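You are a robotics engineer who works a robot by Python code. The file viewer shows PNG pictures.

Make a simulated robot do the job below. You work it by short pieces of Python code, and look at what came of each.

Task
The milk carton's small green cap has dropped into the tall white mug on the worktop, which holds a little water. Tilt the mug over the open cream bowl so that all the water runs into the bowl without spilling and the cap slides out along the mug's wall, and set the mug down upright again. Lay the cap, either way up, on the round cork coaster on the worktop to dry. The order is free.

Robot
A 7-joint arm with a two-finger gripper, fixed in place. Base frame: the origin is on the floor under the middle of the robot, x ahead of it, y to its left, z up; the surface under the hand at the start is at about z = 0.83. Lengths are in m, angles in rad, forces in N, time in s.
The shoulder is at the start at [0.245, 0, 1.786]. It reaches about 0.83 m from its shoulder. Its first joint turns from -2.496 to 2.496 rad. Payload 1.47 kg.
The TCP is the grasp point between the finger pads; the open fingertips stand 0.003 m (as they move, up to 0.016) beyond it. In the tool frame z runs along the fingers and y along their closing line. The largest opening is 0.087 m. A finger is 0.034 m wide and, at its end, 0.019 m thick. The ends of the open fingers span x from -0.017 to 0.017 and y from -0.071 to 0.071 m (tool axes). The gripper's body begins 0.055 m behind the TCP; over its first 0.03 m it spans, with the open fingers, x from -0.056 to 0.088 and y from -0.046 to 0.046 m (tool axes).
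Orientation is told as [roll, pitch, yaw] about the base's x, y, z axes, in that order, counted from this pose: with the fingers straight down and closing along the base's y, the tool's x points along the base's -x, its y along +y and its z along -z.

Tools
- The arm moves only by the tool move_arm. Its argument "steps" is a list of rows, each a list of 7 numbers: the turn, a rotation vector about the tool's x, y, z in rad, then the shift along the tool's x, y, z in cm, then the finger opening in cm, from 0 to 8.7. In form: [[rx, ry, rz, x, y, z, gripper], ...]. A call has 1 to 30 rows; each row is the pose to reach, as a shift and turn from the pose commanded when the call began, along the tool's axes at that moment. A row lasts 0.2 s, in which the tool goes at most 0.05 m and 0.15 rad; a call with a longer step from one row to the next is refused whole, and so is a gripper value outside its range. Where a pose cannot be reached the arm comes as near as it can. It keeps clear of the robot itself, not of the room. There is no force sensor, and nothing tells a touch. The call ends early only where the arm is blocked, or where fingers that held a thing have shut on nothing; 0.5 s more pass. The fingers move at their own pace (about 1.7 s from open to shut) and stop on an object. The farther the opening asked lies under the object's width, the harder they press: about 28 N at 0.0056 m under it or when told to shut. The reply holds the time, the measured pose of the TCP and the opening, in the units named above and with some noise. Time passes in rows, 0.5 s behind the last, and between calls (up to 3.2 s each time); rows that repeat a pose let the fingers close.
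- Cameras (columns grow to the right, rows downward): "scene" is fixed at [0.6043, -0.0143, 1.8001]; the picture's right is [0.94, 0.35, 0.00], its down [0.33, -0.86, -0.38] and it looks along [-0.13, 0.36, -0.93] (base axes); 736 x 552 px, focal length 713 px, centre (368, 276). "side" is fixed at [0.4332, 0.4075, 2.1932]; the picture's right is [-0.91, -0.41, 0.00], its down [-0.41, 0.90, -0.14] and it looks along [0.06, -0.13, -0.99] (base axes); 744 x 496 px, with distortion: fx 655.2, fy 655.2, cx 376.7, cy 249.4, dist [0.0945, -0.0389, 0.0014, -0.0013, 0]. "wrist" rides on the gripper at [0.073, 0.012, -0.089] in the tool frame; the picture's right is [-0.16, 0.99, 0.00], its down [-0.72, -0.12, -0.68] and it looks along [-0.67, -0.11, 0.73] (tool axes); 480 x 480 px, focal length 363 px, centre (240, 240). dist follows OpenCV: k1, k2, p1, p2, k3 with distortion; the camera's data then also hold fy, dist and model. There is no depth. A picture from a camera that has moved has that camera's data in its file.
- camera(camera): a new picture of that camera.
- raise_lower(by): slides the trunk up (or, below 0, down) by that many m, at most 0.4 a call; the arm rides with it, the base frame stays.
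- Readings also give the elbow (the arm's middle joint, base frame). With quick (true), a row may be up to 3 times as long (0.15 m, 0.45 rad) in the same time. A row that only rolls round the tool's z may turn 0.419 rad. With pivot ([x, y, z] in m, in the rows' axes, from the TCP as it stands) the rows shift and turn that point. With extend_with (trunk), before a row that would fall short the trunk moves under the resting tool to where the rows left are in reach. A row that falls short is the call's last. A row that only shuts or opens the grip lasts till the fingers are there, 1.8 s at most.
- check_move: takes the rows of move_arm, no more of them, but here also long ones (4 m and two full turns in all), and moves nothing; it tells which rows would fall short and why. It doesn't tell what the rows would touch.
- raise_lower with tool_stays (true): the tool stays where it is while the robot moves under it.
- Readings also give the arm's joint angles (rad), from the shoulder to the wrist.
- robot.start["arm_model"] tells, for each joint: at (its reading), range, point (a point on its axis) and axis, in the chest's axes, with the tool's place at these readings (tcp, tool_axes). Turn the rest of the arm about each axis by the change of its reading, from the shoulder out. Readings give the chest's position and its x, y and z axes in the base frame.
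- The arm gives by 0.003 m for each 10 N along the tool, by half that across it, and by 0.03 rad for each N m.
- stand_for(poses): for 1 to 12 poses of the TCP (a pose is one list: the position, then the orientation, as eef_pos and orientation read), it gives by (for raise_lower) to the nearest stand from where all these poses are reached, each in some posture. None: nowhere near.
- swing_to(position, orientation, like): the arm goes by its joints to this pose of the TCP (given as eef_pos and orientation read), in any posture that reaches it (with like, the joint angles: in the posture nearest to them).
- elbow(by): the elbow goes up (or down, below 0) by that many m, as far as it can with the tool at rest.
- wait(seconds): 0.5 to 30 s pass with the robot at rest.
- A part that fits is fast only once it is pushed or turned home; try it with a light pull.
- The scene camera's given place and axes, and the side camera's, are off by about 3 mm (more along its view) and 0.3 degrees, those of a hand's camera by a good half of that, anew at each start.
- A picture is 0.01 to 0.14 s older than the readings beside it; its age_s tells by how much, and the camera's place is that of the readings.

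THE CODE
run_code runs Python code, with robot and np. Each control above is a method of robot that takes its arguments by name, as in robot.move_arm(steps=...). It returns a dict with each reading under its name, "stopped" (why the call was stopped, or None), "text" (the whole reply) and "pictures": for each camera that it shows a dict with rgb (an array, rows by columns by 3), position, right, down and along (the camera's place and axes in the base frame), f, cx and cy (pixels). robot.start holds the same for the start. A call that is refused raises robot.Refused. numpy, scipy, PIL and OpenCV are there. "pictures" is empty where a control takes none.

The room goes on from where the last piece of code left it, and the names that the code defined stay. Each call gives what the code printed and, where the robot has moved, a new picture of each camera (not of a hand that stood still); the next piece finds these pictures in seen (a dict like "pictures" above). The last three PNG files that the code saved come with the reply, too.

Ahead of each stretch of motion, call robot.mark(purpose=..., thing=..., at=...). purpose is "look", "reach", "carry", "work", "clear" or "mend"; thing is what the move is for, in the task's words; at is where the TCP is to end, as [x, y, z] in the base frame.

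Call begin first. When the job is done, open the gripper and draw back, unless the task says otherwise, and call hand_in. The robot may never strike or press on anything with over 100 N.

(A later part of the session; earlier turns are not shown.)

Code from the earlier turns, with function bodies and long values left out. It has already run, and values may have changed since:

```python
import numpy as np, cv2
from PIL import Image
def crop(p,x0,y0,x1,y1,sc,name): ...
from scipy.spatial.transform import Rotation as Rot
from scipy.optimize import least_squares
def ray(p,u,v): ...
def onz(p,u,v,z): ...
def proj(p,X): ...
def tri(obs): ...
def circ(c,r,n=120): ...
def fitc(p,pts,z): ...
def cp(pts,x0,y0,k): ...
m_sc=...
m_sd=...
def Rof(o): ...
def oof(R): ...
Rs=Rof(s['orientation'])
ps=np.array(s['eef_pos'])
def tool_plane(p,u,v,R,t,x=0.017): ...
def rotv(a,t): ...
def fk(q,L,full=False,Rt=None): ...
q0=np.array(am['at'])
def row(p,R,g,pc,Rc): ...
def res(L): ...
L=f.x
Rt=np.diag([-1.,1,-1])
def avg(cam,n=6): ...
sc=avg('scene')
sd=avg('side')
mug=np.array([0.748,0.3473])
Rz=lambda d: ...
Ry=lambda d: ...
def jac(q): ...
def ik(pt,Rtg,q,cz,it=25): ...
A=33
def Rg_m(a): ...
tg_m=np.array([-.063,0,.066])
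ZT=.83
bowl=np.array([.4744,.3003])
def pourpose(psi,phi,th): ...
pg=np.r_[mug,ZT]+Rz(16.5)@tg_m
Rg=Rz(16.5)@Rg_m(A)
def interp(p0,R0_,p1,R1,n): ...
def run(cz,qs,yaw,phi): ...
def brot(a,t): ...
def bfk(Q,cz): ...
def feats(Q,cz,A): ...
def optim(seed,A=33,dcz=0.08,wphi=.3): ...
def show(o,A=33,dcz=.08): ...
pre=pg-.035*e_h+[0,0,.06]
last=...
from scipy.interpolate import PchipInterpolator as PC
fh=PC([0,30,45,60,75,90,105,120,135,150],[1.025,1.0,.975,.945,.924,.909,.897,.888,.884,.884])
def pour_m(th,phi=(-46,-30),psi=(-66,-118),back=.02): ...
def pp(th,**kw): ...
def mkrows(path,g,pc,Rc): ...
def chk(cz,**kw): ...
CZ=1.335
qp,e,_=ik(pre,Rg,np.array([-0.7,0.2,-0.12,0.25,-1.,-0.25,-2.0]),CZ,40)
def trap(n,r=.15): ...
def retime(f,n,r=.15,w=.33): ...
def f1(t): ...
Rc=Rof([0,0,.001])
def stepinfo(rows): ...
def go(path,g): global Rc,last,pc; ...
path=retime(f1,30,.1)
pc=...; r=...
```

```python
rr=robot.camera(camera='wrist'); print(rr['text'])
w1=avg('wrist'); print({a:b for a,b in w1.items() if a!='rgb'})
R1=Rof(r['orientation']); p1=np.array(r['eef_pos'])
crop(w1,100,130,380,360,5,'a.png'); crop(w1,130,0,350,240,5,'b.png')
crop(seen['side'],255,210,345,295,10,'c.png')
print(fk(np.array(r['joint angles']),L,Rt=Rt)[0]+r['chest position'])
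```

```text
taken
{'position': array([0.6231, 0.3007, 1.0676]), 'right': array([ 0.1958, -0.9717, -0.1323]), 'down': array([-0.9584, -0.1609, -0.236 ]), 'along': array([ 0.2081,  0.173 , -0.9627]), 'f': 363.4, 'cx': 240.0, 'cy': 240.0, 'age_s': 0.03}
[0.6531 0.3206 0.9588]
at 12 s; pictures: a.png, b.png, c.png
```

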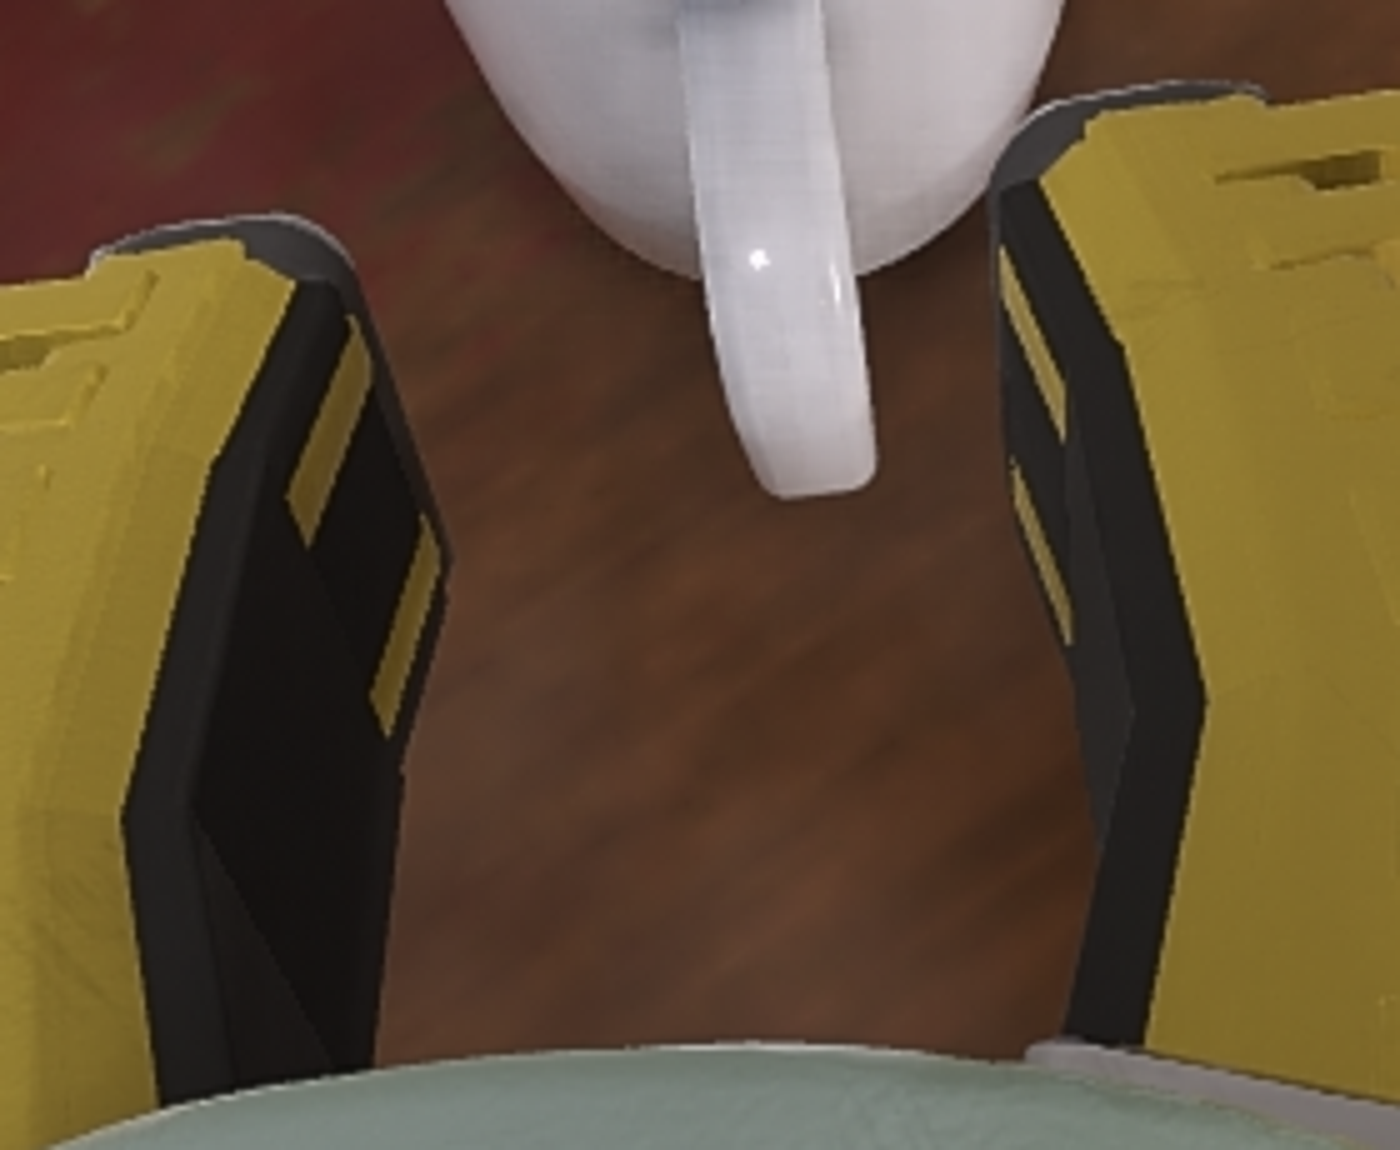

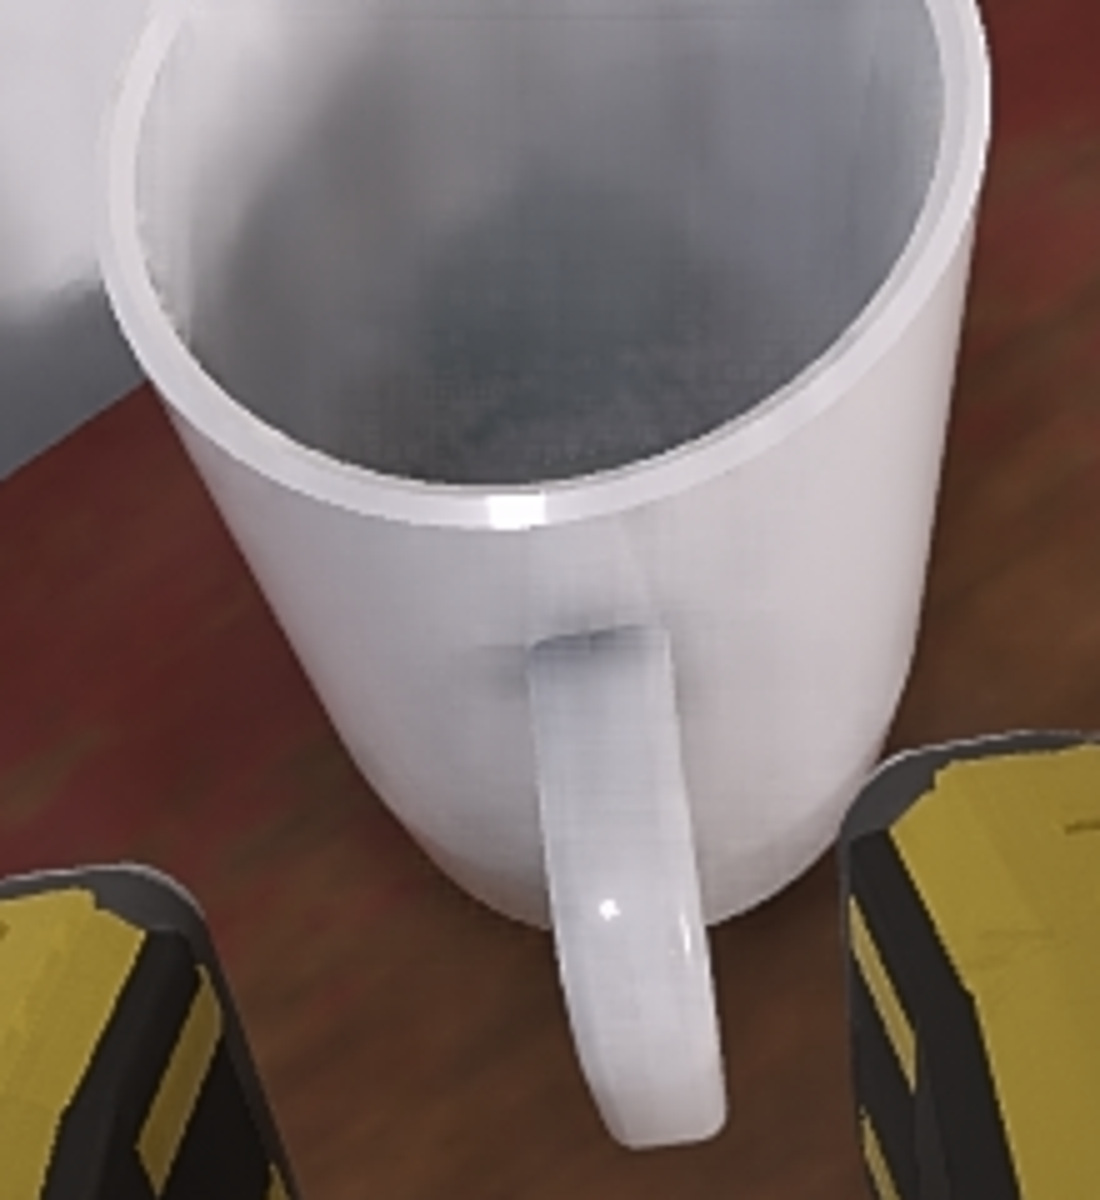

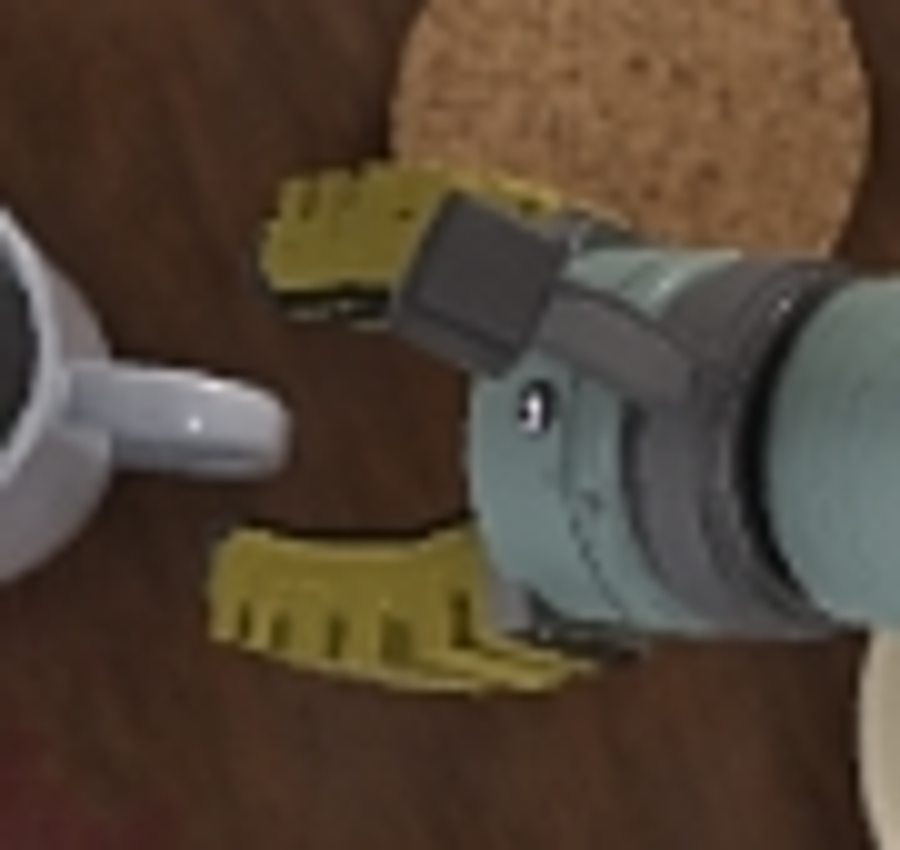

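```python
print('near edges (x=+.016)')
for nm,q in [('L base',(232,1085)),('L k1',(188,810)),('L k2',(268,465)),('L tip',(340,285)),('R base',(1065,1030)),('R k1',(1132,712)),('R k2',(1065,365)),('R tip',(998,195))]:
    print(nm,tool_plane(w1,100+q[0]/5,130+q[1]/5,R1,p1,.016))
for nm,q in [('L far tip',(452,560)),('L far k2',(402,770)),('R far tip',(1005,490)),('R far k2',(1072,680))]:
    print(nm,tool_plane(w1,100+q[0]/5,130+q[1]/5,R1,p1,-.015))
rim=cp([(150,0),(105,130),(103,280),(160,395),(270,482),(400,522),(520,528),(660,500),(800,425),(910,315),(975,190),(990,80),(972,0)],130,0,5)
for z in [.925,.93,.935]: print(z,fitc(w1,rim,z))
base=cp([(400,835),(450,885),(500,915),(548,930),(712,922),(770,893),(820,848)],130,0,5)
for z in [.83,.835]: print('base',z,fitc(w1,base,z))
Mz=Rz(16.5)
for nm,q,z in [('root L',(530,648),.912),('root R',(668,625),.912),('mid L',(553,920),.914),('mid R',(705,900),.914),('end L',(603,1125),.90),('end R',(727,1105),.90),('end',(670,1145),.90),('end',(670,1145),.89)]:
    X=onz(w1,130+q[0]/5,q[1]/5,z); print(nm,X,Mz.T@(X-np.r_[mug,ZT]))
print('root',tri([(w1,130+599/5,635/5),(sc,495+835/20,312+325/20),(sd,252+240/24,236+325/24)]))
```

```text
near edges (x=+.016)
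L base [ 0.016  -0.0159 -0.0539]
L k1 [ 0.016  -0.0205 -0.0405]
L k2 [ 0.016  -0.0211 -0.0177]
L tip [ 0.016  -0.0197 -0.0018]
R base [ 0.016   0.0143 -0.0546]
R k1 [ 0.016   0.0191 -0.0405]
R k2 [ 0.016   0.0197 -0.0176]
R tip [ 0.016   0.0183 -0.0017]
L far tip [-0.015  -0.0219  0.0079]
L far k2 [-0.015  -0.0232 -0.012 ]
R far tip [-0.015   0.0186  0.0084]
R far k2 [-0.015   0.0205 -0.0104]
0.925 [0.7569 0.3495 0.0432 0.0003]
0.93 [0.7522 0.3478 0.0416 0.0003]
0.935 [0.7475 0.3461 0.0401 0.0002]
base 0.83 [0.7508 0.348  0.0383 0.0002]
base 0.835 [0.7481 0.347  0.0375 0.0002]
root L [0.7101 0.3414 0.912 ] [-0.0381  0.0051  0.082 ]
root R [0.7141 0.3286 0.912 ] [-0.0379 -0.0083  0.082 ]
mid L [0.6821 0.3332 0.914 ] [-0.0672  0.0052  0.084 ]
mid R [0.686  0.3199 0.914 ] [-0.0672 -0.0087  0.084 ]
end L [0.6675 0.3272 0.9   ] [-0.0829  0.0036  0.07  ]
end R [0.6713 0.3158 0.9   ] [-0.0824 -0.0084  0.07  ]
end [0.6666 0.3205 0.9   ] [-0.0857 -0.0026  0.07  ]
end [0.6692 0.3216 0.89  ] [-0.0829 -0.0022  0.06  ]
root (array([0.7099, 0.3355, 0.9145]), [array([-2.5,  1.4]), array([2.2, 0.2]), array([ 1.3, -0.3])])
at 12 s; pictures: none, as the robot has not moved
```

```python
sc1=avg('scene'); sd1=avg('side')
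mug=np.array([.749,.3467]); RIMZ=.9335
# pixel offsets of the fixed cameras, from the mug's rim
def cal(p,pts):
    def f(o):
        c=fitc(p,[(u-o[0],v-o[1]) for u,v in pts],RIMZ); return c[:2]-mug
    o=least_squares(f,[0,0],diff_step=1e-3,x_scale=1.,jac='3-point',gtol=1e-14).x; return o
osc=cal(sc,m_sc); osd=cal(sd,m_sd); print(osc,osd)
def adj(p,o): q=dict(p); q['cx']=p['cx']+o[0]; q['cy']=p['cy']+o[1]; return q
def over(p,box,k,curves,name,gam=1.):
    x0,y0,x1,y1=box; im=np.array(Image.fromarray((255*(p['rgb']/255.)**gam).astype(np.uint8)).crop(box).resize(((x1-x0)*k,(y1-y0)*k),Image.BICUBIC))
    for C,col in curves:
        uv=((proj(p,np.array(C))-[x0,y0])*k).round().astype(np.int32); cv2.polylines(im,[uv],False,col,1,cv2.LINE_AA)
    Image.fromarray(im).save(name)
def handle(yaw=17,ro=.081,zc=.886,hh=.0305,ex=3.6,w=.0066,r0=.045):
    t=np.linspace(-np.pi/2,np.pi/2,60); r=r0+(ro-r0)*np.abs(np.cos(t))**(2/ex); z=zc+hh*np.sign(t)*np.abs(np.sin(t))**(2/ex)
    r=np.r_[.039,r,.039]; z=np.r_[z[0],z,z[-1]]
    return [(np.c_[-r,np.full(len(r),y),z]@Rz(yaw).T+np.r_[mug,0],c) for y,c in [(w,(255,0,0)),(-w,(0,0,255))]]
def tl(pts,p,R): return np.array(pts)@R.T+p
fing=[(tl([[.016,y,-.018],[.016,y,z],[-.016,y,z],[-.016,y,-.018]],p1,R1),c) for y in(-.0195,.0195) for z,c in [(0,(0,255,0)),(.01,(0,255,255))]]
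H=handle()+[(circ([*mug,RIMZ],.04),(0,200,0))]
over(adj(sc1,osc),(455,260,555,360),11,H+fing,'a.png'); over(adj(sd1,osd),(250,218,320,288),15,H+fing,'b.png',.7); over(w1,(140,80,360,300),5,H+fing,'c.png',.7)
```

```text
[-3.3237 -0.5798] [-0.5412  0.2089]
at 12 s; pictures: a.png, b.png, c.png
```

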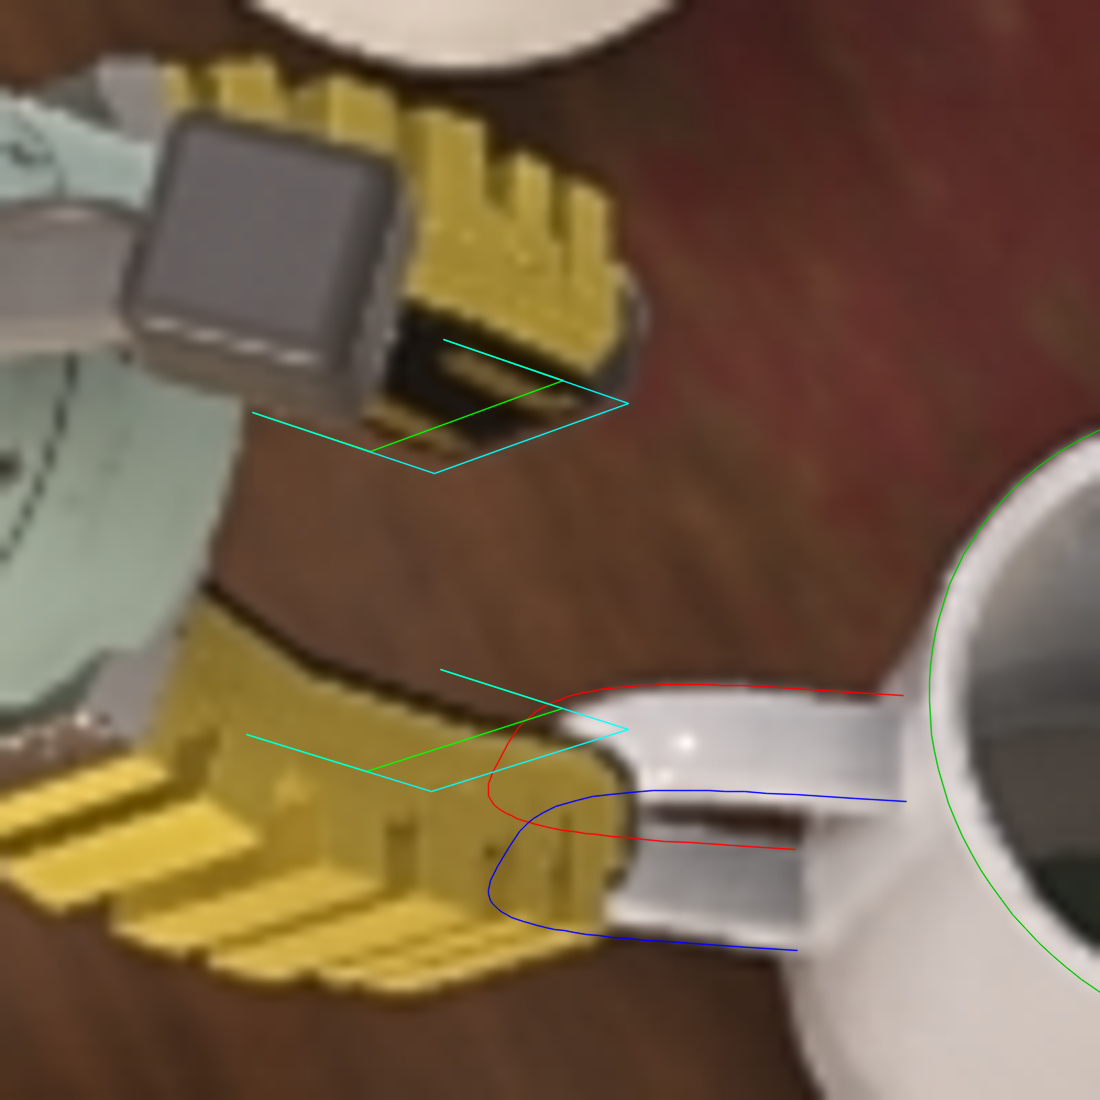

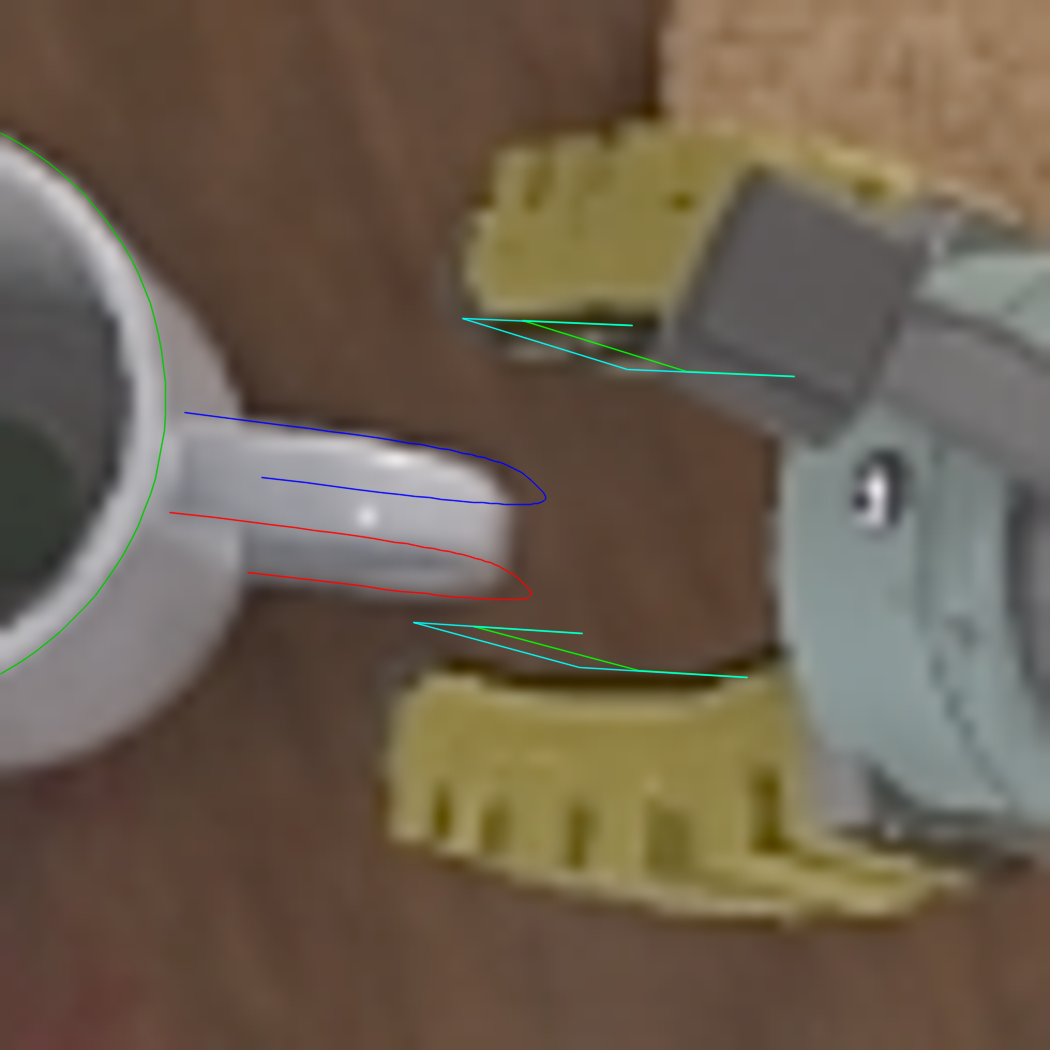

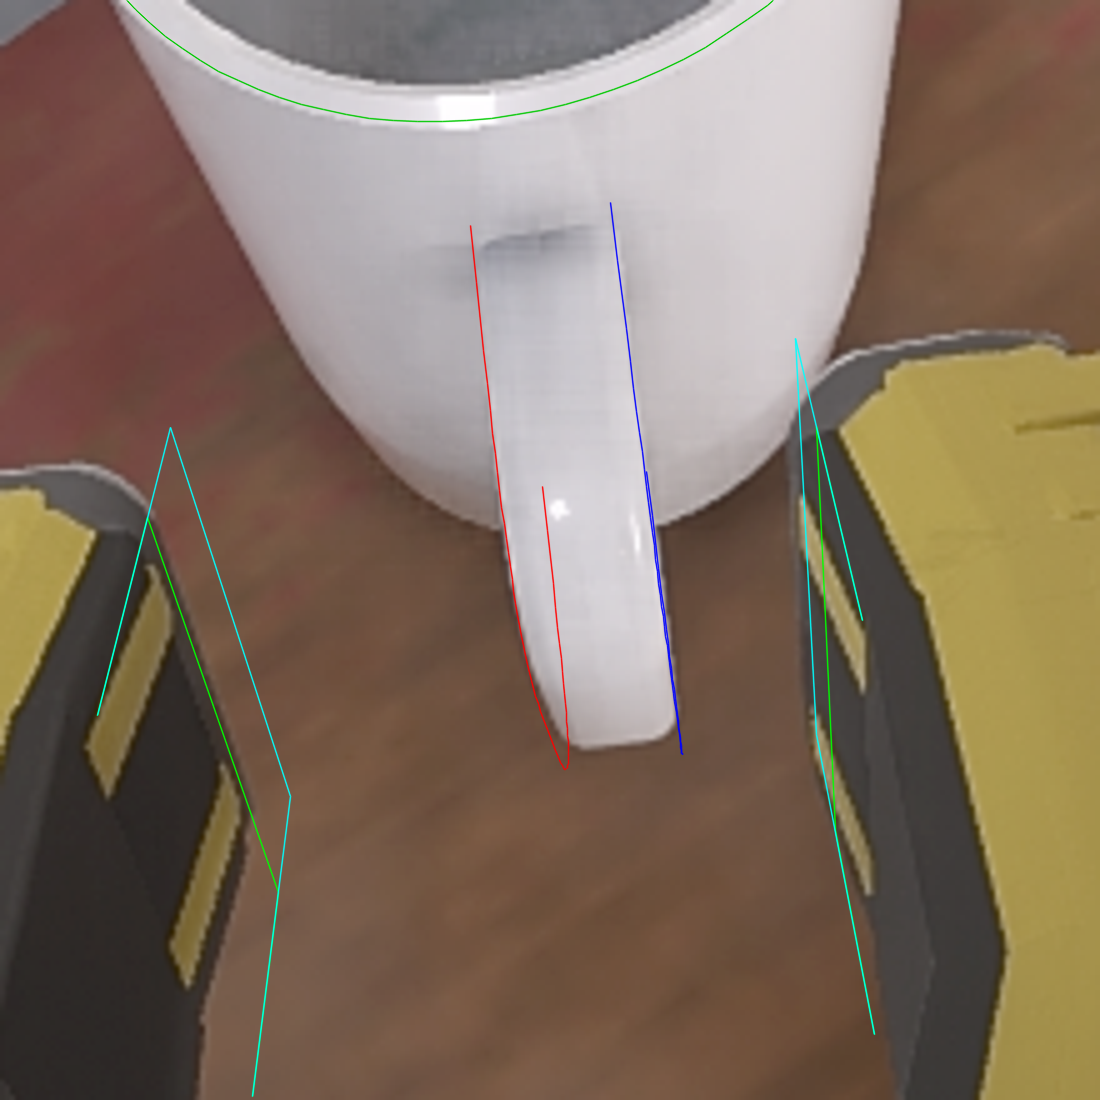

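```python
H=handle(17.2,.0795,.8865,.029,3.4,.0066)+handle(17.2,.073,.8865,.0225,3.2,.0066)[1:]
over(adj(sc,osc),(495,312,545,357),22,H,'a.png'); over(w1,(200,100,320,250),7,H[:2],'c.png')
zt=Rg_m(A)[:,2]; xt=Rg_m(A)[:,0]
for C,_ in H[1:]:
    M=(C-np.r_[mug,0])@Rz(17.2); M=M-[-.072,0,.901]; u=M@xt; v=M@zt; k=np.argmin(v); print('apex',u[k],v[k])
    sel=(v<.03); o=np.argsort(u[sel]); print(np.interp([-.016,-.012,-.008,0,.008,.012,.016],u[sel][o],v[sel][o]))
```

```text
apex 0.0022438864540598917 -0.006590774826622331
[ 0.0015 -0.0011 -0.0034 -0.0064 -0.0056 -0.0035 -0.0001]
apex 0.0014863765238487619 0.00111727858519564
[0.0092 0.0066 0.0041 0.0012 0.0029 0.0059 0.0104]
at 12 s; pictures: a.png, c.png
```

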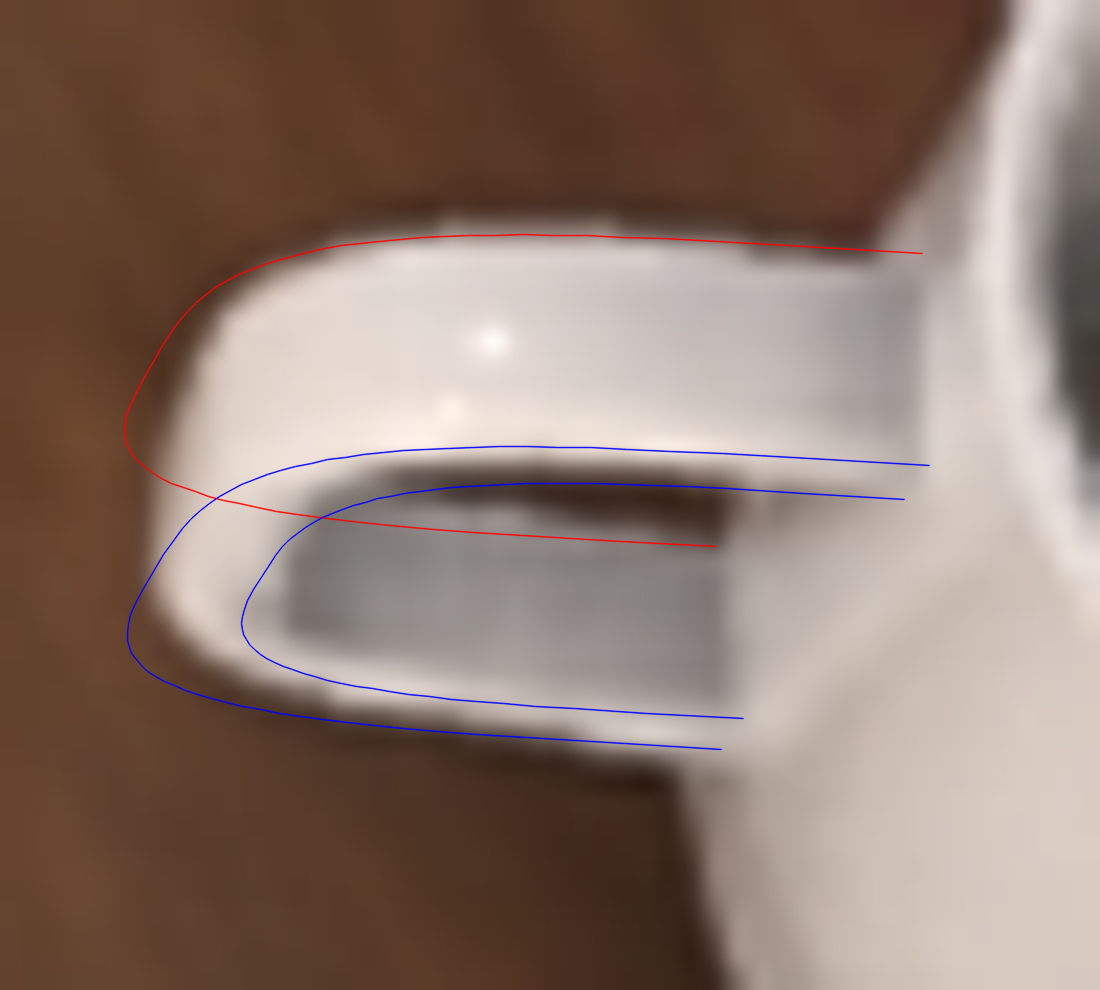

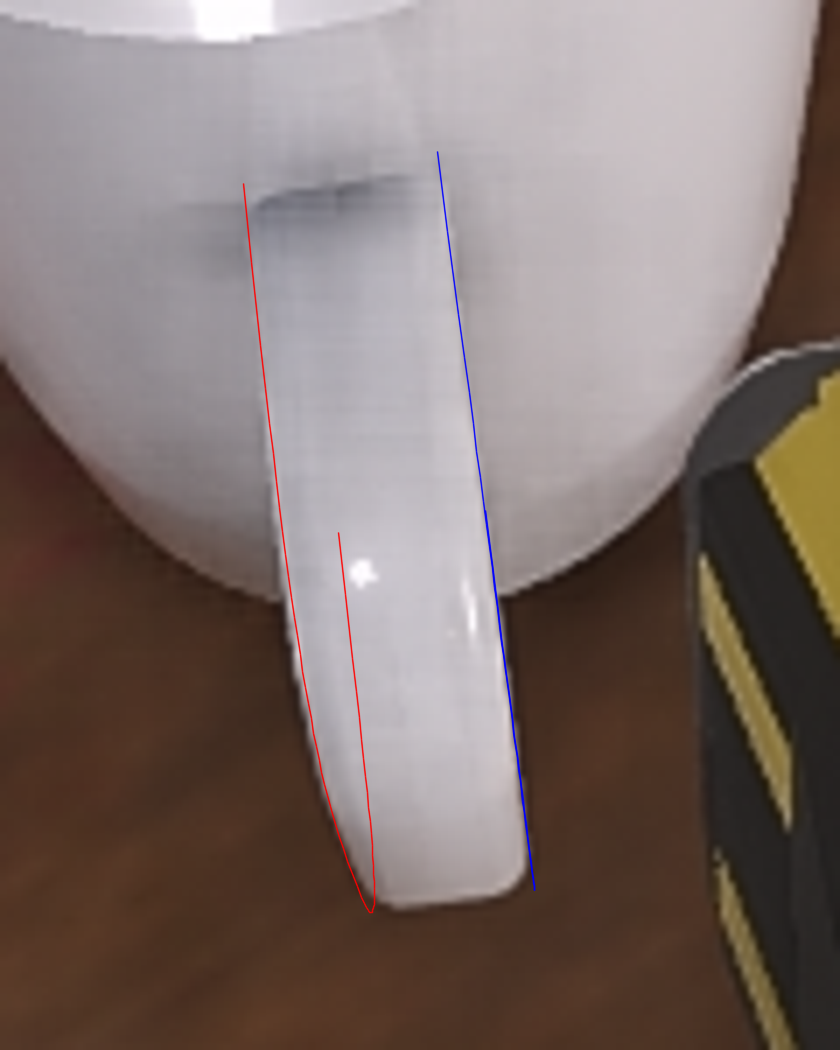

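```python
YAW=17.2; tg_m=np.array([-.069,0,.0693]); pg=np.r_[mug,ZT]+Rz(YAW)@tg_m; Rg=Rz(YAW)@Rg_m(A)
pc=np.array([.6539,.3206,.958])
def lin(p0,R0_,p1,R1):
    rv=Rot.from_matrix(R1@R0_.T).as_rotvec(); p0=np.array(p0); p1=np.array(p1)
    return lambda t:(p0+(p1-p0)*t,Rot.from_rotvec(rv*t).as_matrix()@R0_)
robot.mark(purpose='reach',thing='tall white mug',at=list(map(float,pg)))
r=go(retime(lin(pc,Rc,pg,Rg),7,.35),list(np.linspace(3.8,3.0,7)))
```

```text
time: 13.8
eef_pos: [0.6825, 0.326, 0.8981]
orientation: [-0.007, 0.998, -2.847]
finger_gap: 0.0321
joint angles: [-0.846, 0.208, 0.017, 0.182, -0.81, -0.197, -2.091]
elbow: [0.4035, 0.1655, 1.053]
joints allow a turn about the tool's z of: [5.061, -0.873]
trunk travel left (down, up): [-0.71, 0.53]
chest position: [0.0001, -0.0002, 1.3349]
chest axes: [[1.0, 0.0, 0.0], [0.0, 1.0, 0.0], [0.0, 0.0, 1.0]]
err [-0.0006 -0.0003 -0.0012] [ 0.0046 -0.0019  0.0003]
at 14 s; pictures: scene, wrist, side
```

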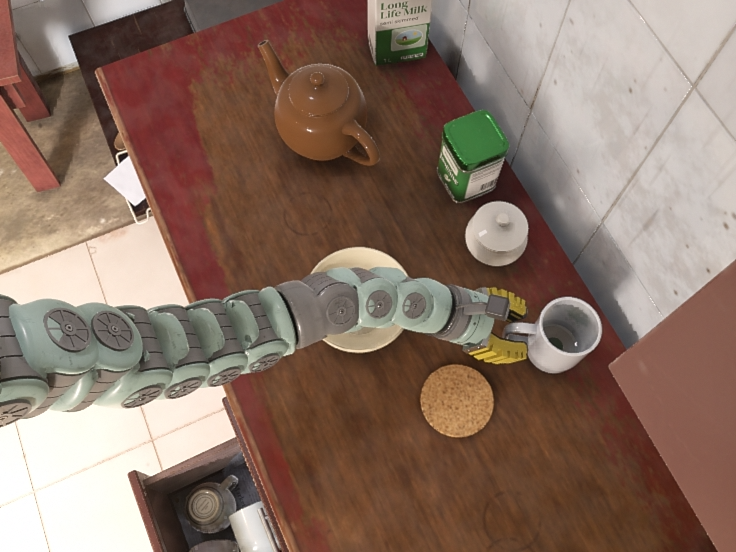

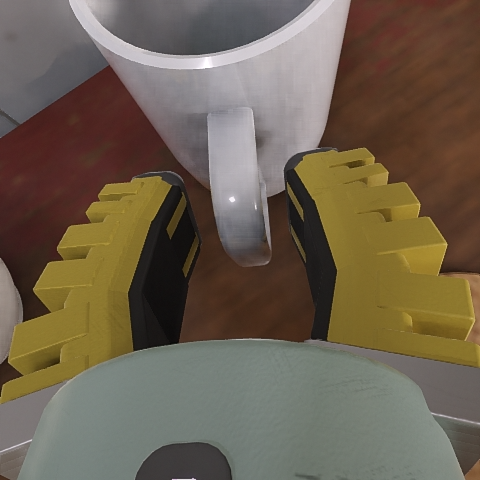

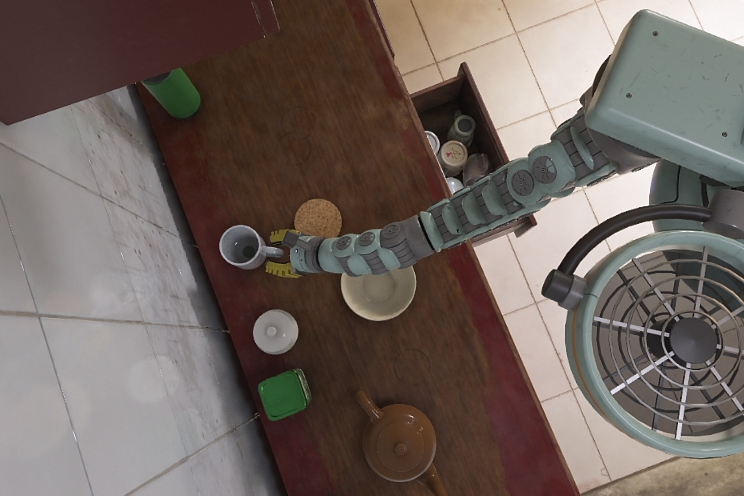

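```python
w2=avg('wrist'); sc2=avg('scene'); p2=np.array(r['eef_pos']); R2=Rof(r['orientation'])
H=handle(17.2,.0783,.8865,.029,2.9,.0066)+handle(17.2,.071,.8865,.022,2.8,.0066)[1:]
fing=[(tl([[.013,y,-.018],[.013,y,z],[-.013,y,z],[-.013,y,-.018]],p2,R2),c) for y in(-.017,.017) for z,c in [(.006,(0,255,255))]]
over(adj(sc2,osc),(470,285,560,375),11,H+fing,'a.png'); over(w2,(140,80,360,300),5,H+fing,'c.png',.7)
```

```text
at 14 s; pictures: a.png, c.png
```

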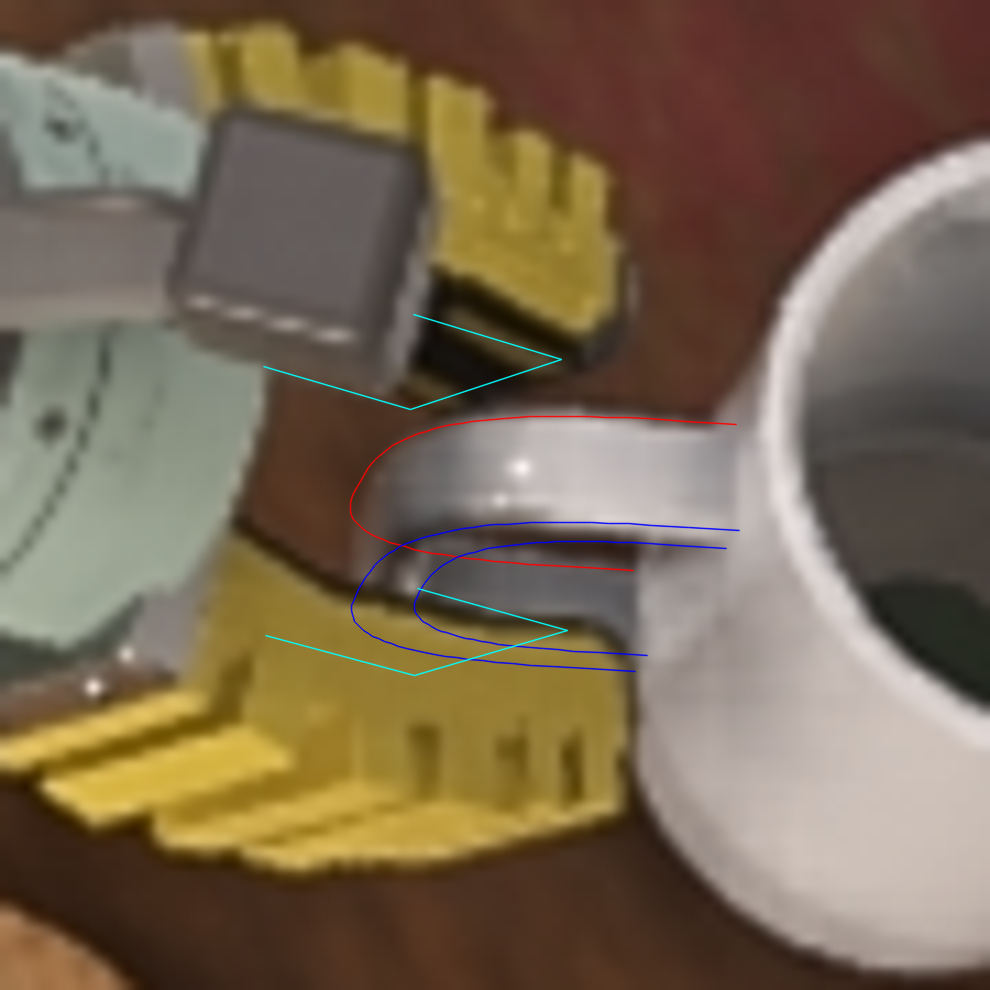

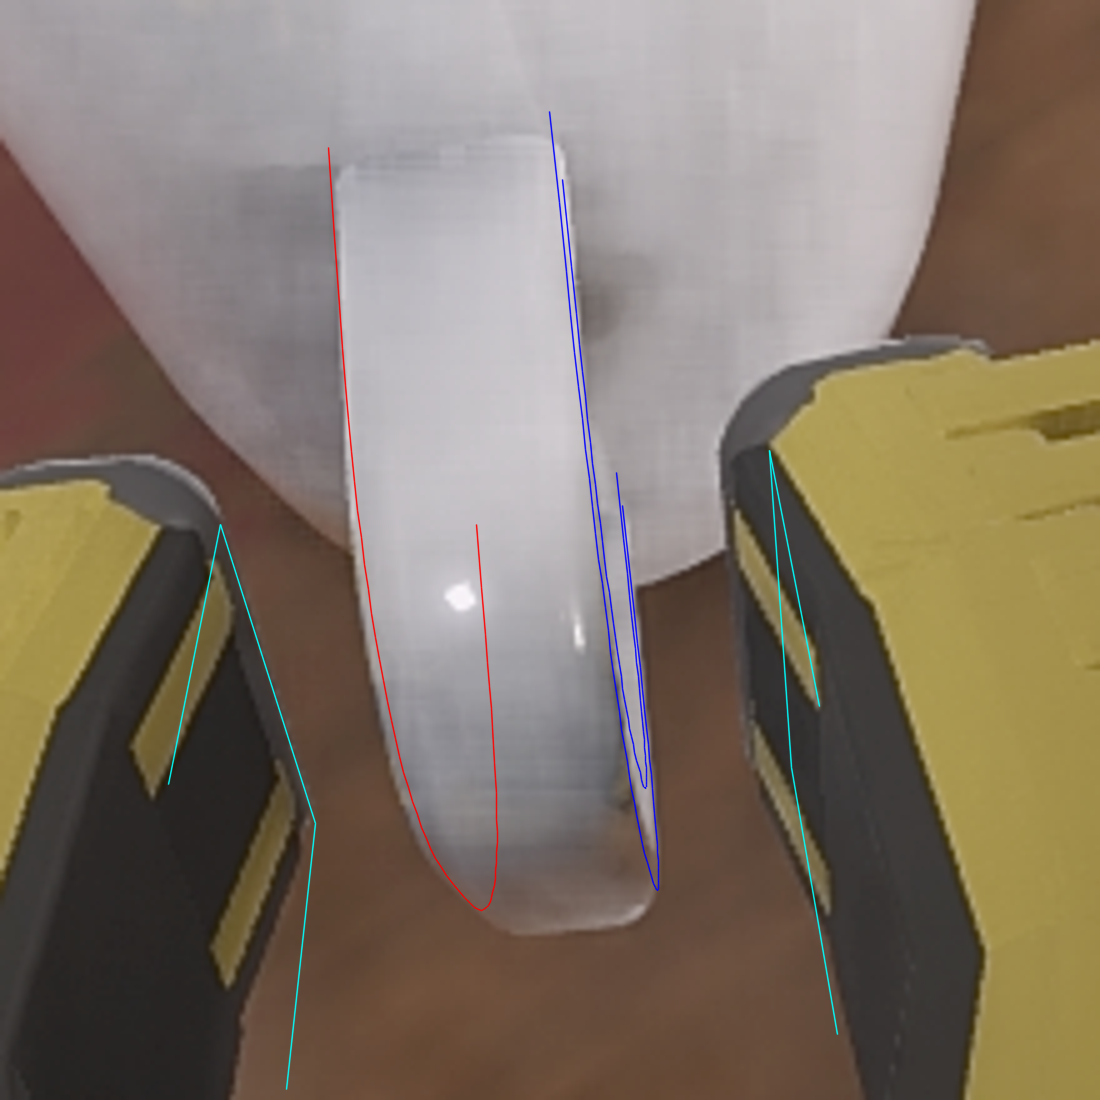

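```python
r=go([(pc,Rc)],0.)
w3=avg('wrist'); sd3=avg('side')
over(w3,(140,80,360,300),5,H,'c.png',.7); crop(sd3,215,215,315,290,10,'b.png')
```

```text
time: 15.1
eef_pos: [0.6841, 0.3272, 0.8977]
orientation: [-0.007, 0.998, -2.847]
finger_gap: 0.0
joint angles: [-0.846, 0.209, 0.019, 0.18, -0.812, -0.195, -2.087]
elbow: [0.4039, 0.1666, 1.0548]
joints allow a turn about the tool's z of: [5.061, -0.873]
trunk travel left (down, up): [-0.71, 0.53]
chest position: [0.0003, -0.0002, 1.3349]
chest axes: [[1.0, 0.0, 0.0003], [0.0, 1.0, 0.0001], [-0.0003, -0.0001, 1.0]]
err [ 0.001   0.0009 -0.0016] [ 0.0046 -0.0019  0.0003]
at 15 s; pictures: scene, wrist, side, c.png, b.png
```

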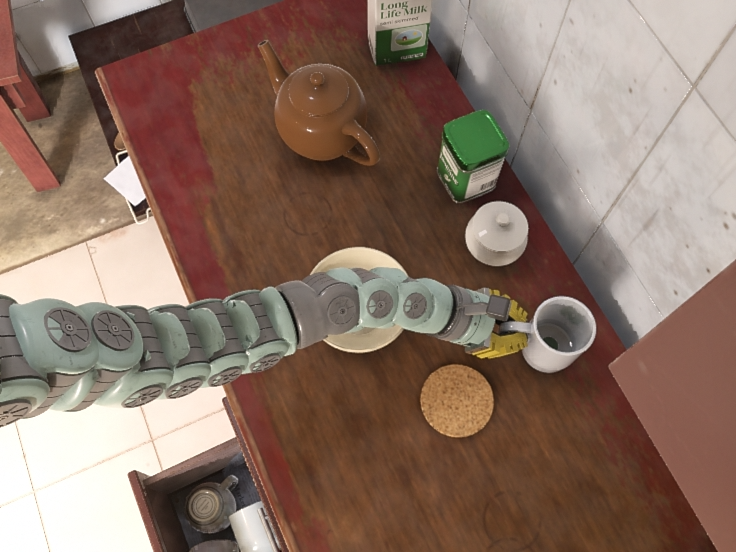

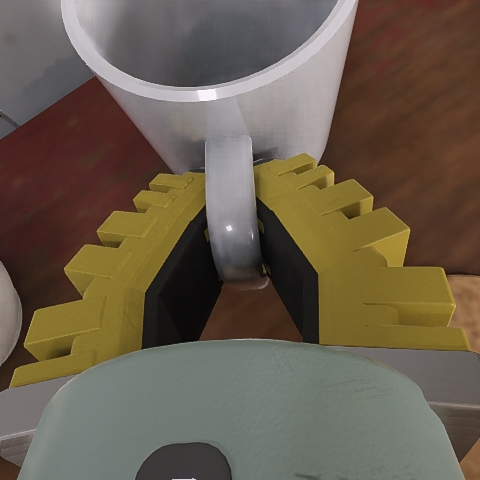

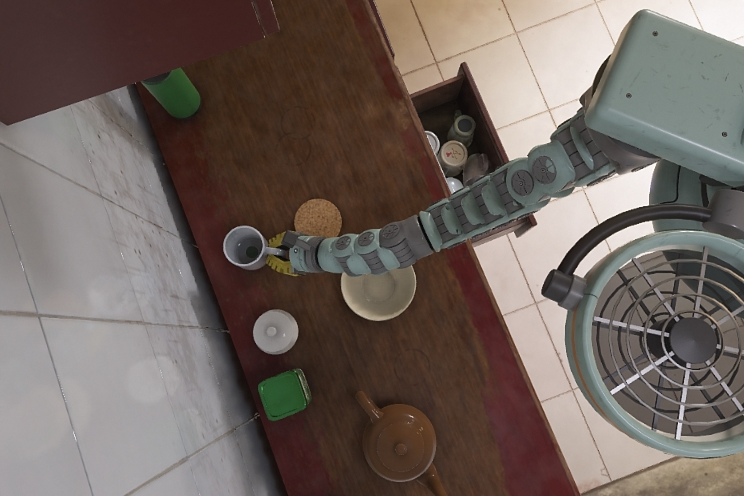

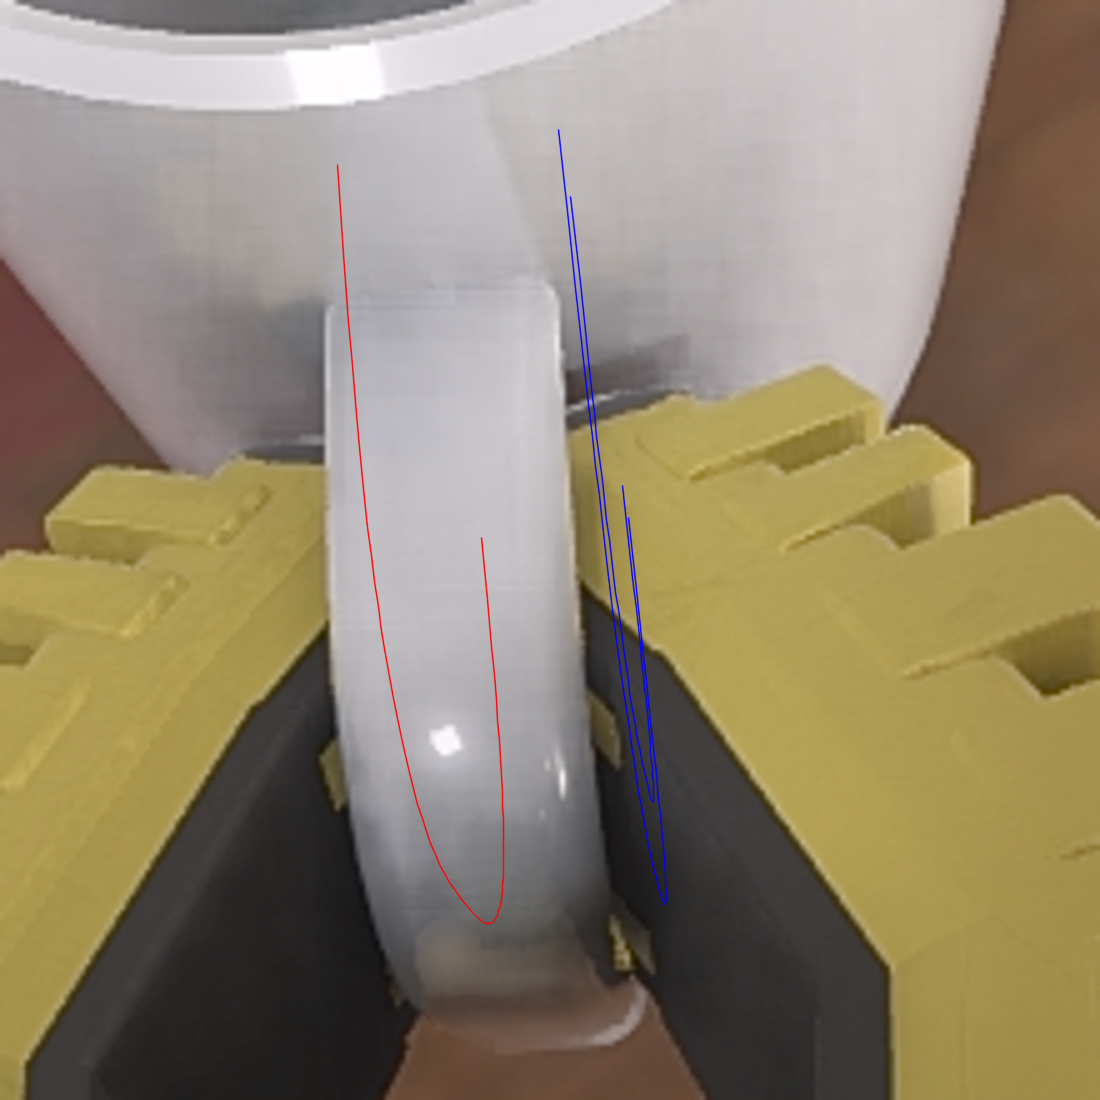

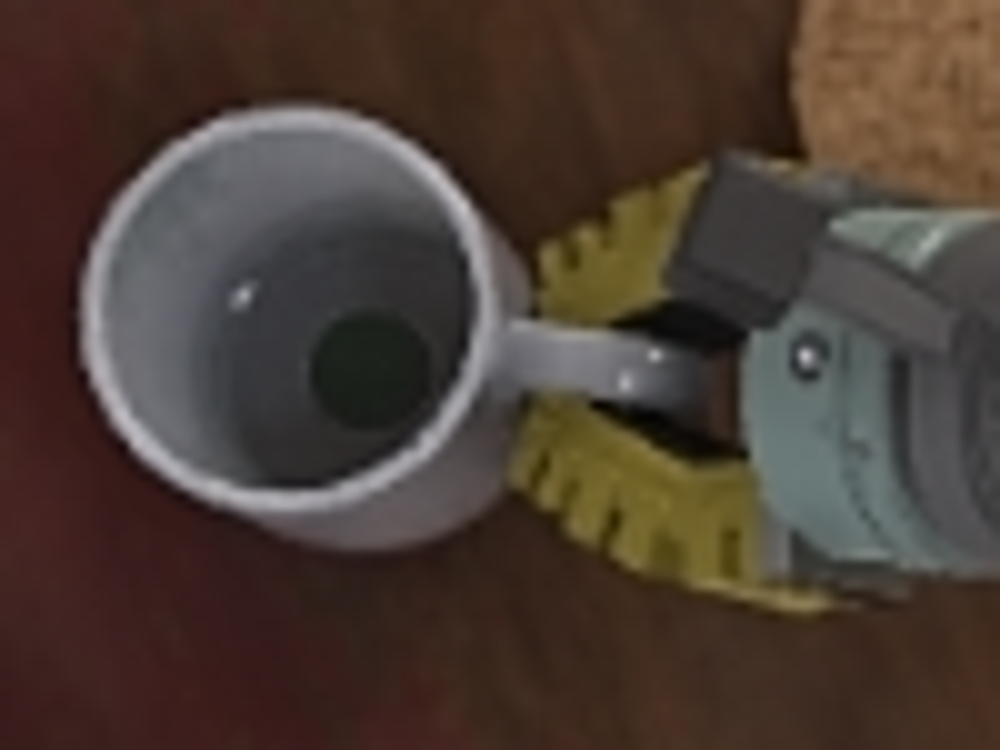

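```python
sc3=avg('scene')
C=[(circ([*mug,RIMZ],.04),(0,200,0)),(circ([*mug,.833],.038),(255,0,0))]
over(adj(sc3,osc),(470,280,610,385),9,C,'a.png'); over(w3,(0,0,480,400),3,C,'c.png',.7)
for nm,q in [('L k1',(95,1065)),('L k2',(285,715)),('R k1',(818,975)),('R k2',(622,660))]:
    print(nm,tool_plane(w3,140+q[0]/5,80+q[1]/5,Rof(r['orientation']),np.array([.6833,.3266,.898]),.013))
print(w3['position'],w2['position'])
```

```text
L k1 [ 0.013  -0.0181 -0.0365]
L k2 [ 0.013  -0.0113 -0.0132]
R k1 [ 0.013   0.0146 -0.0357]
R k2 [ 0.013   0.0071 -0.0121]
[0.6535 0.3061 1.0083] [0.6529 0.3054 1.008 ]
at 15 s; pictures: a.png, c.png
```

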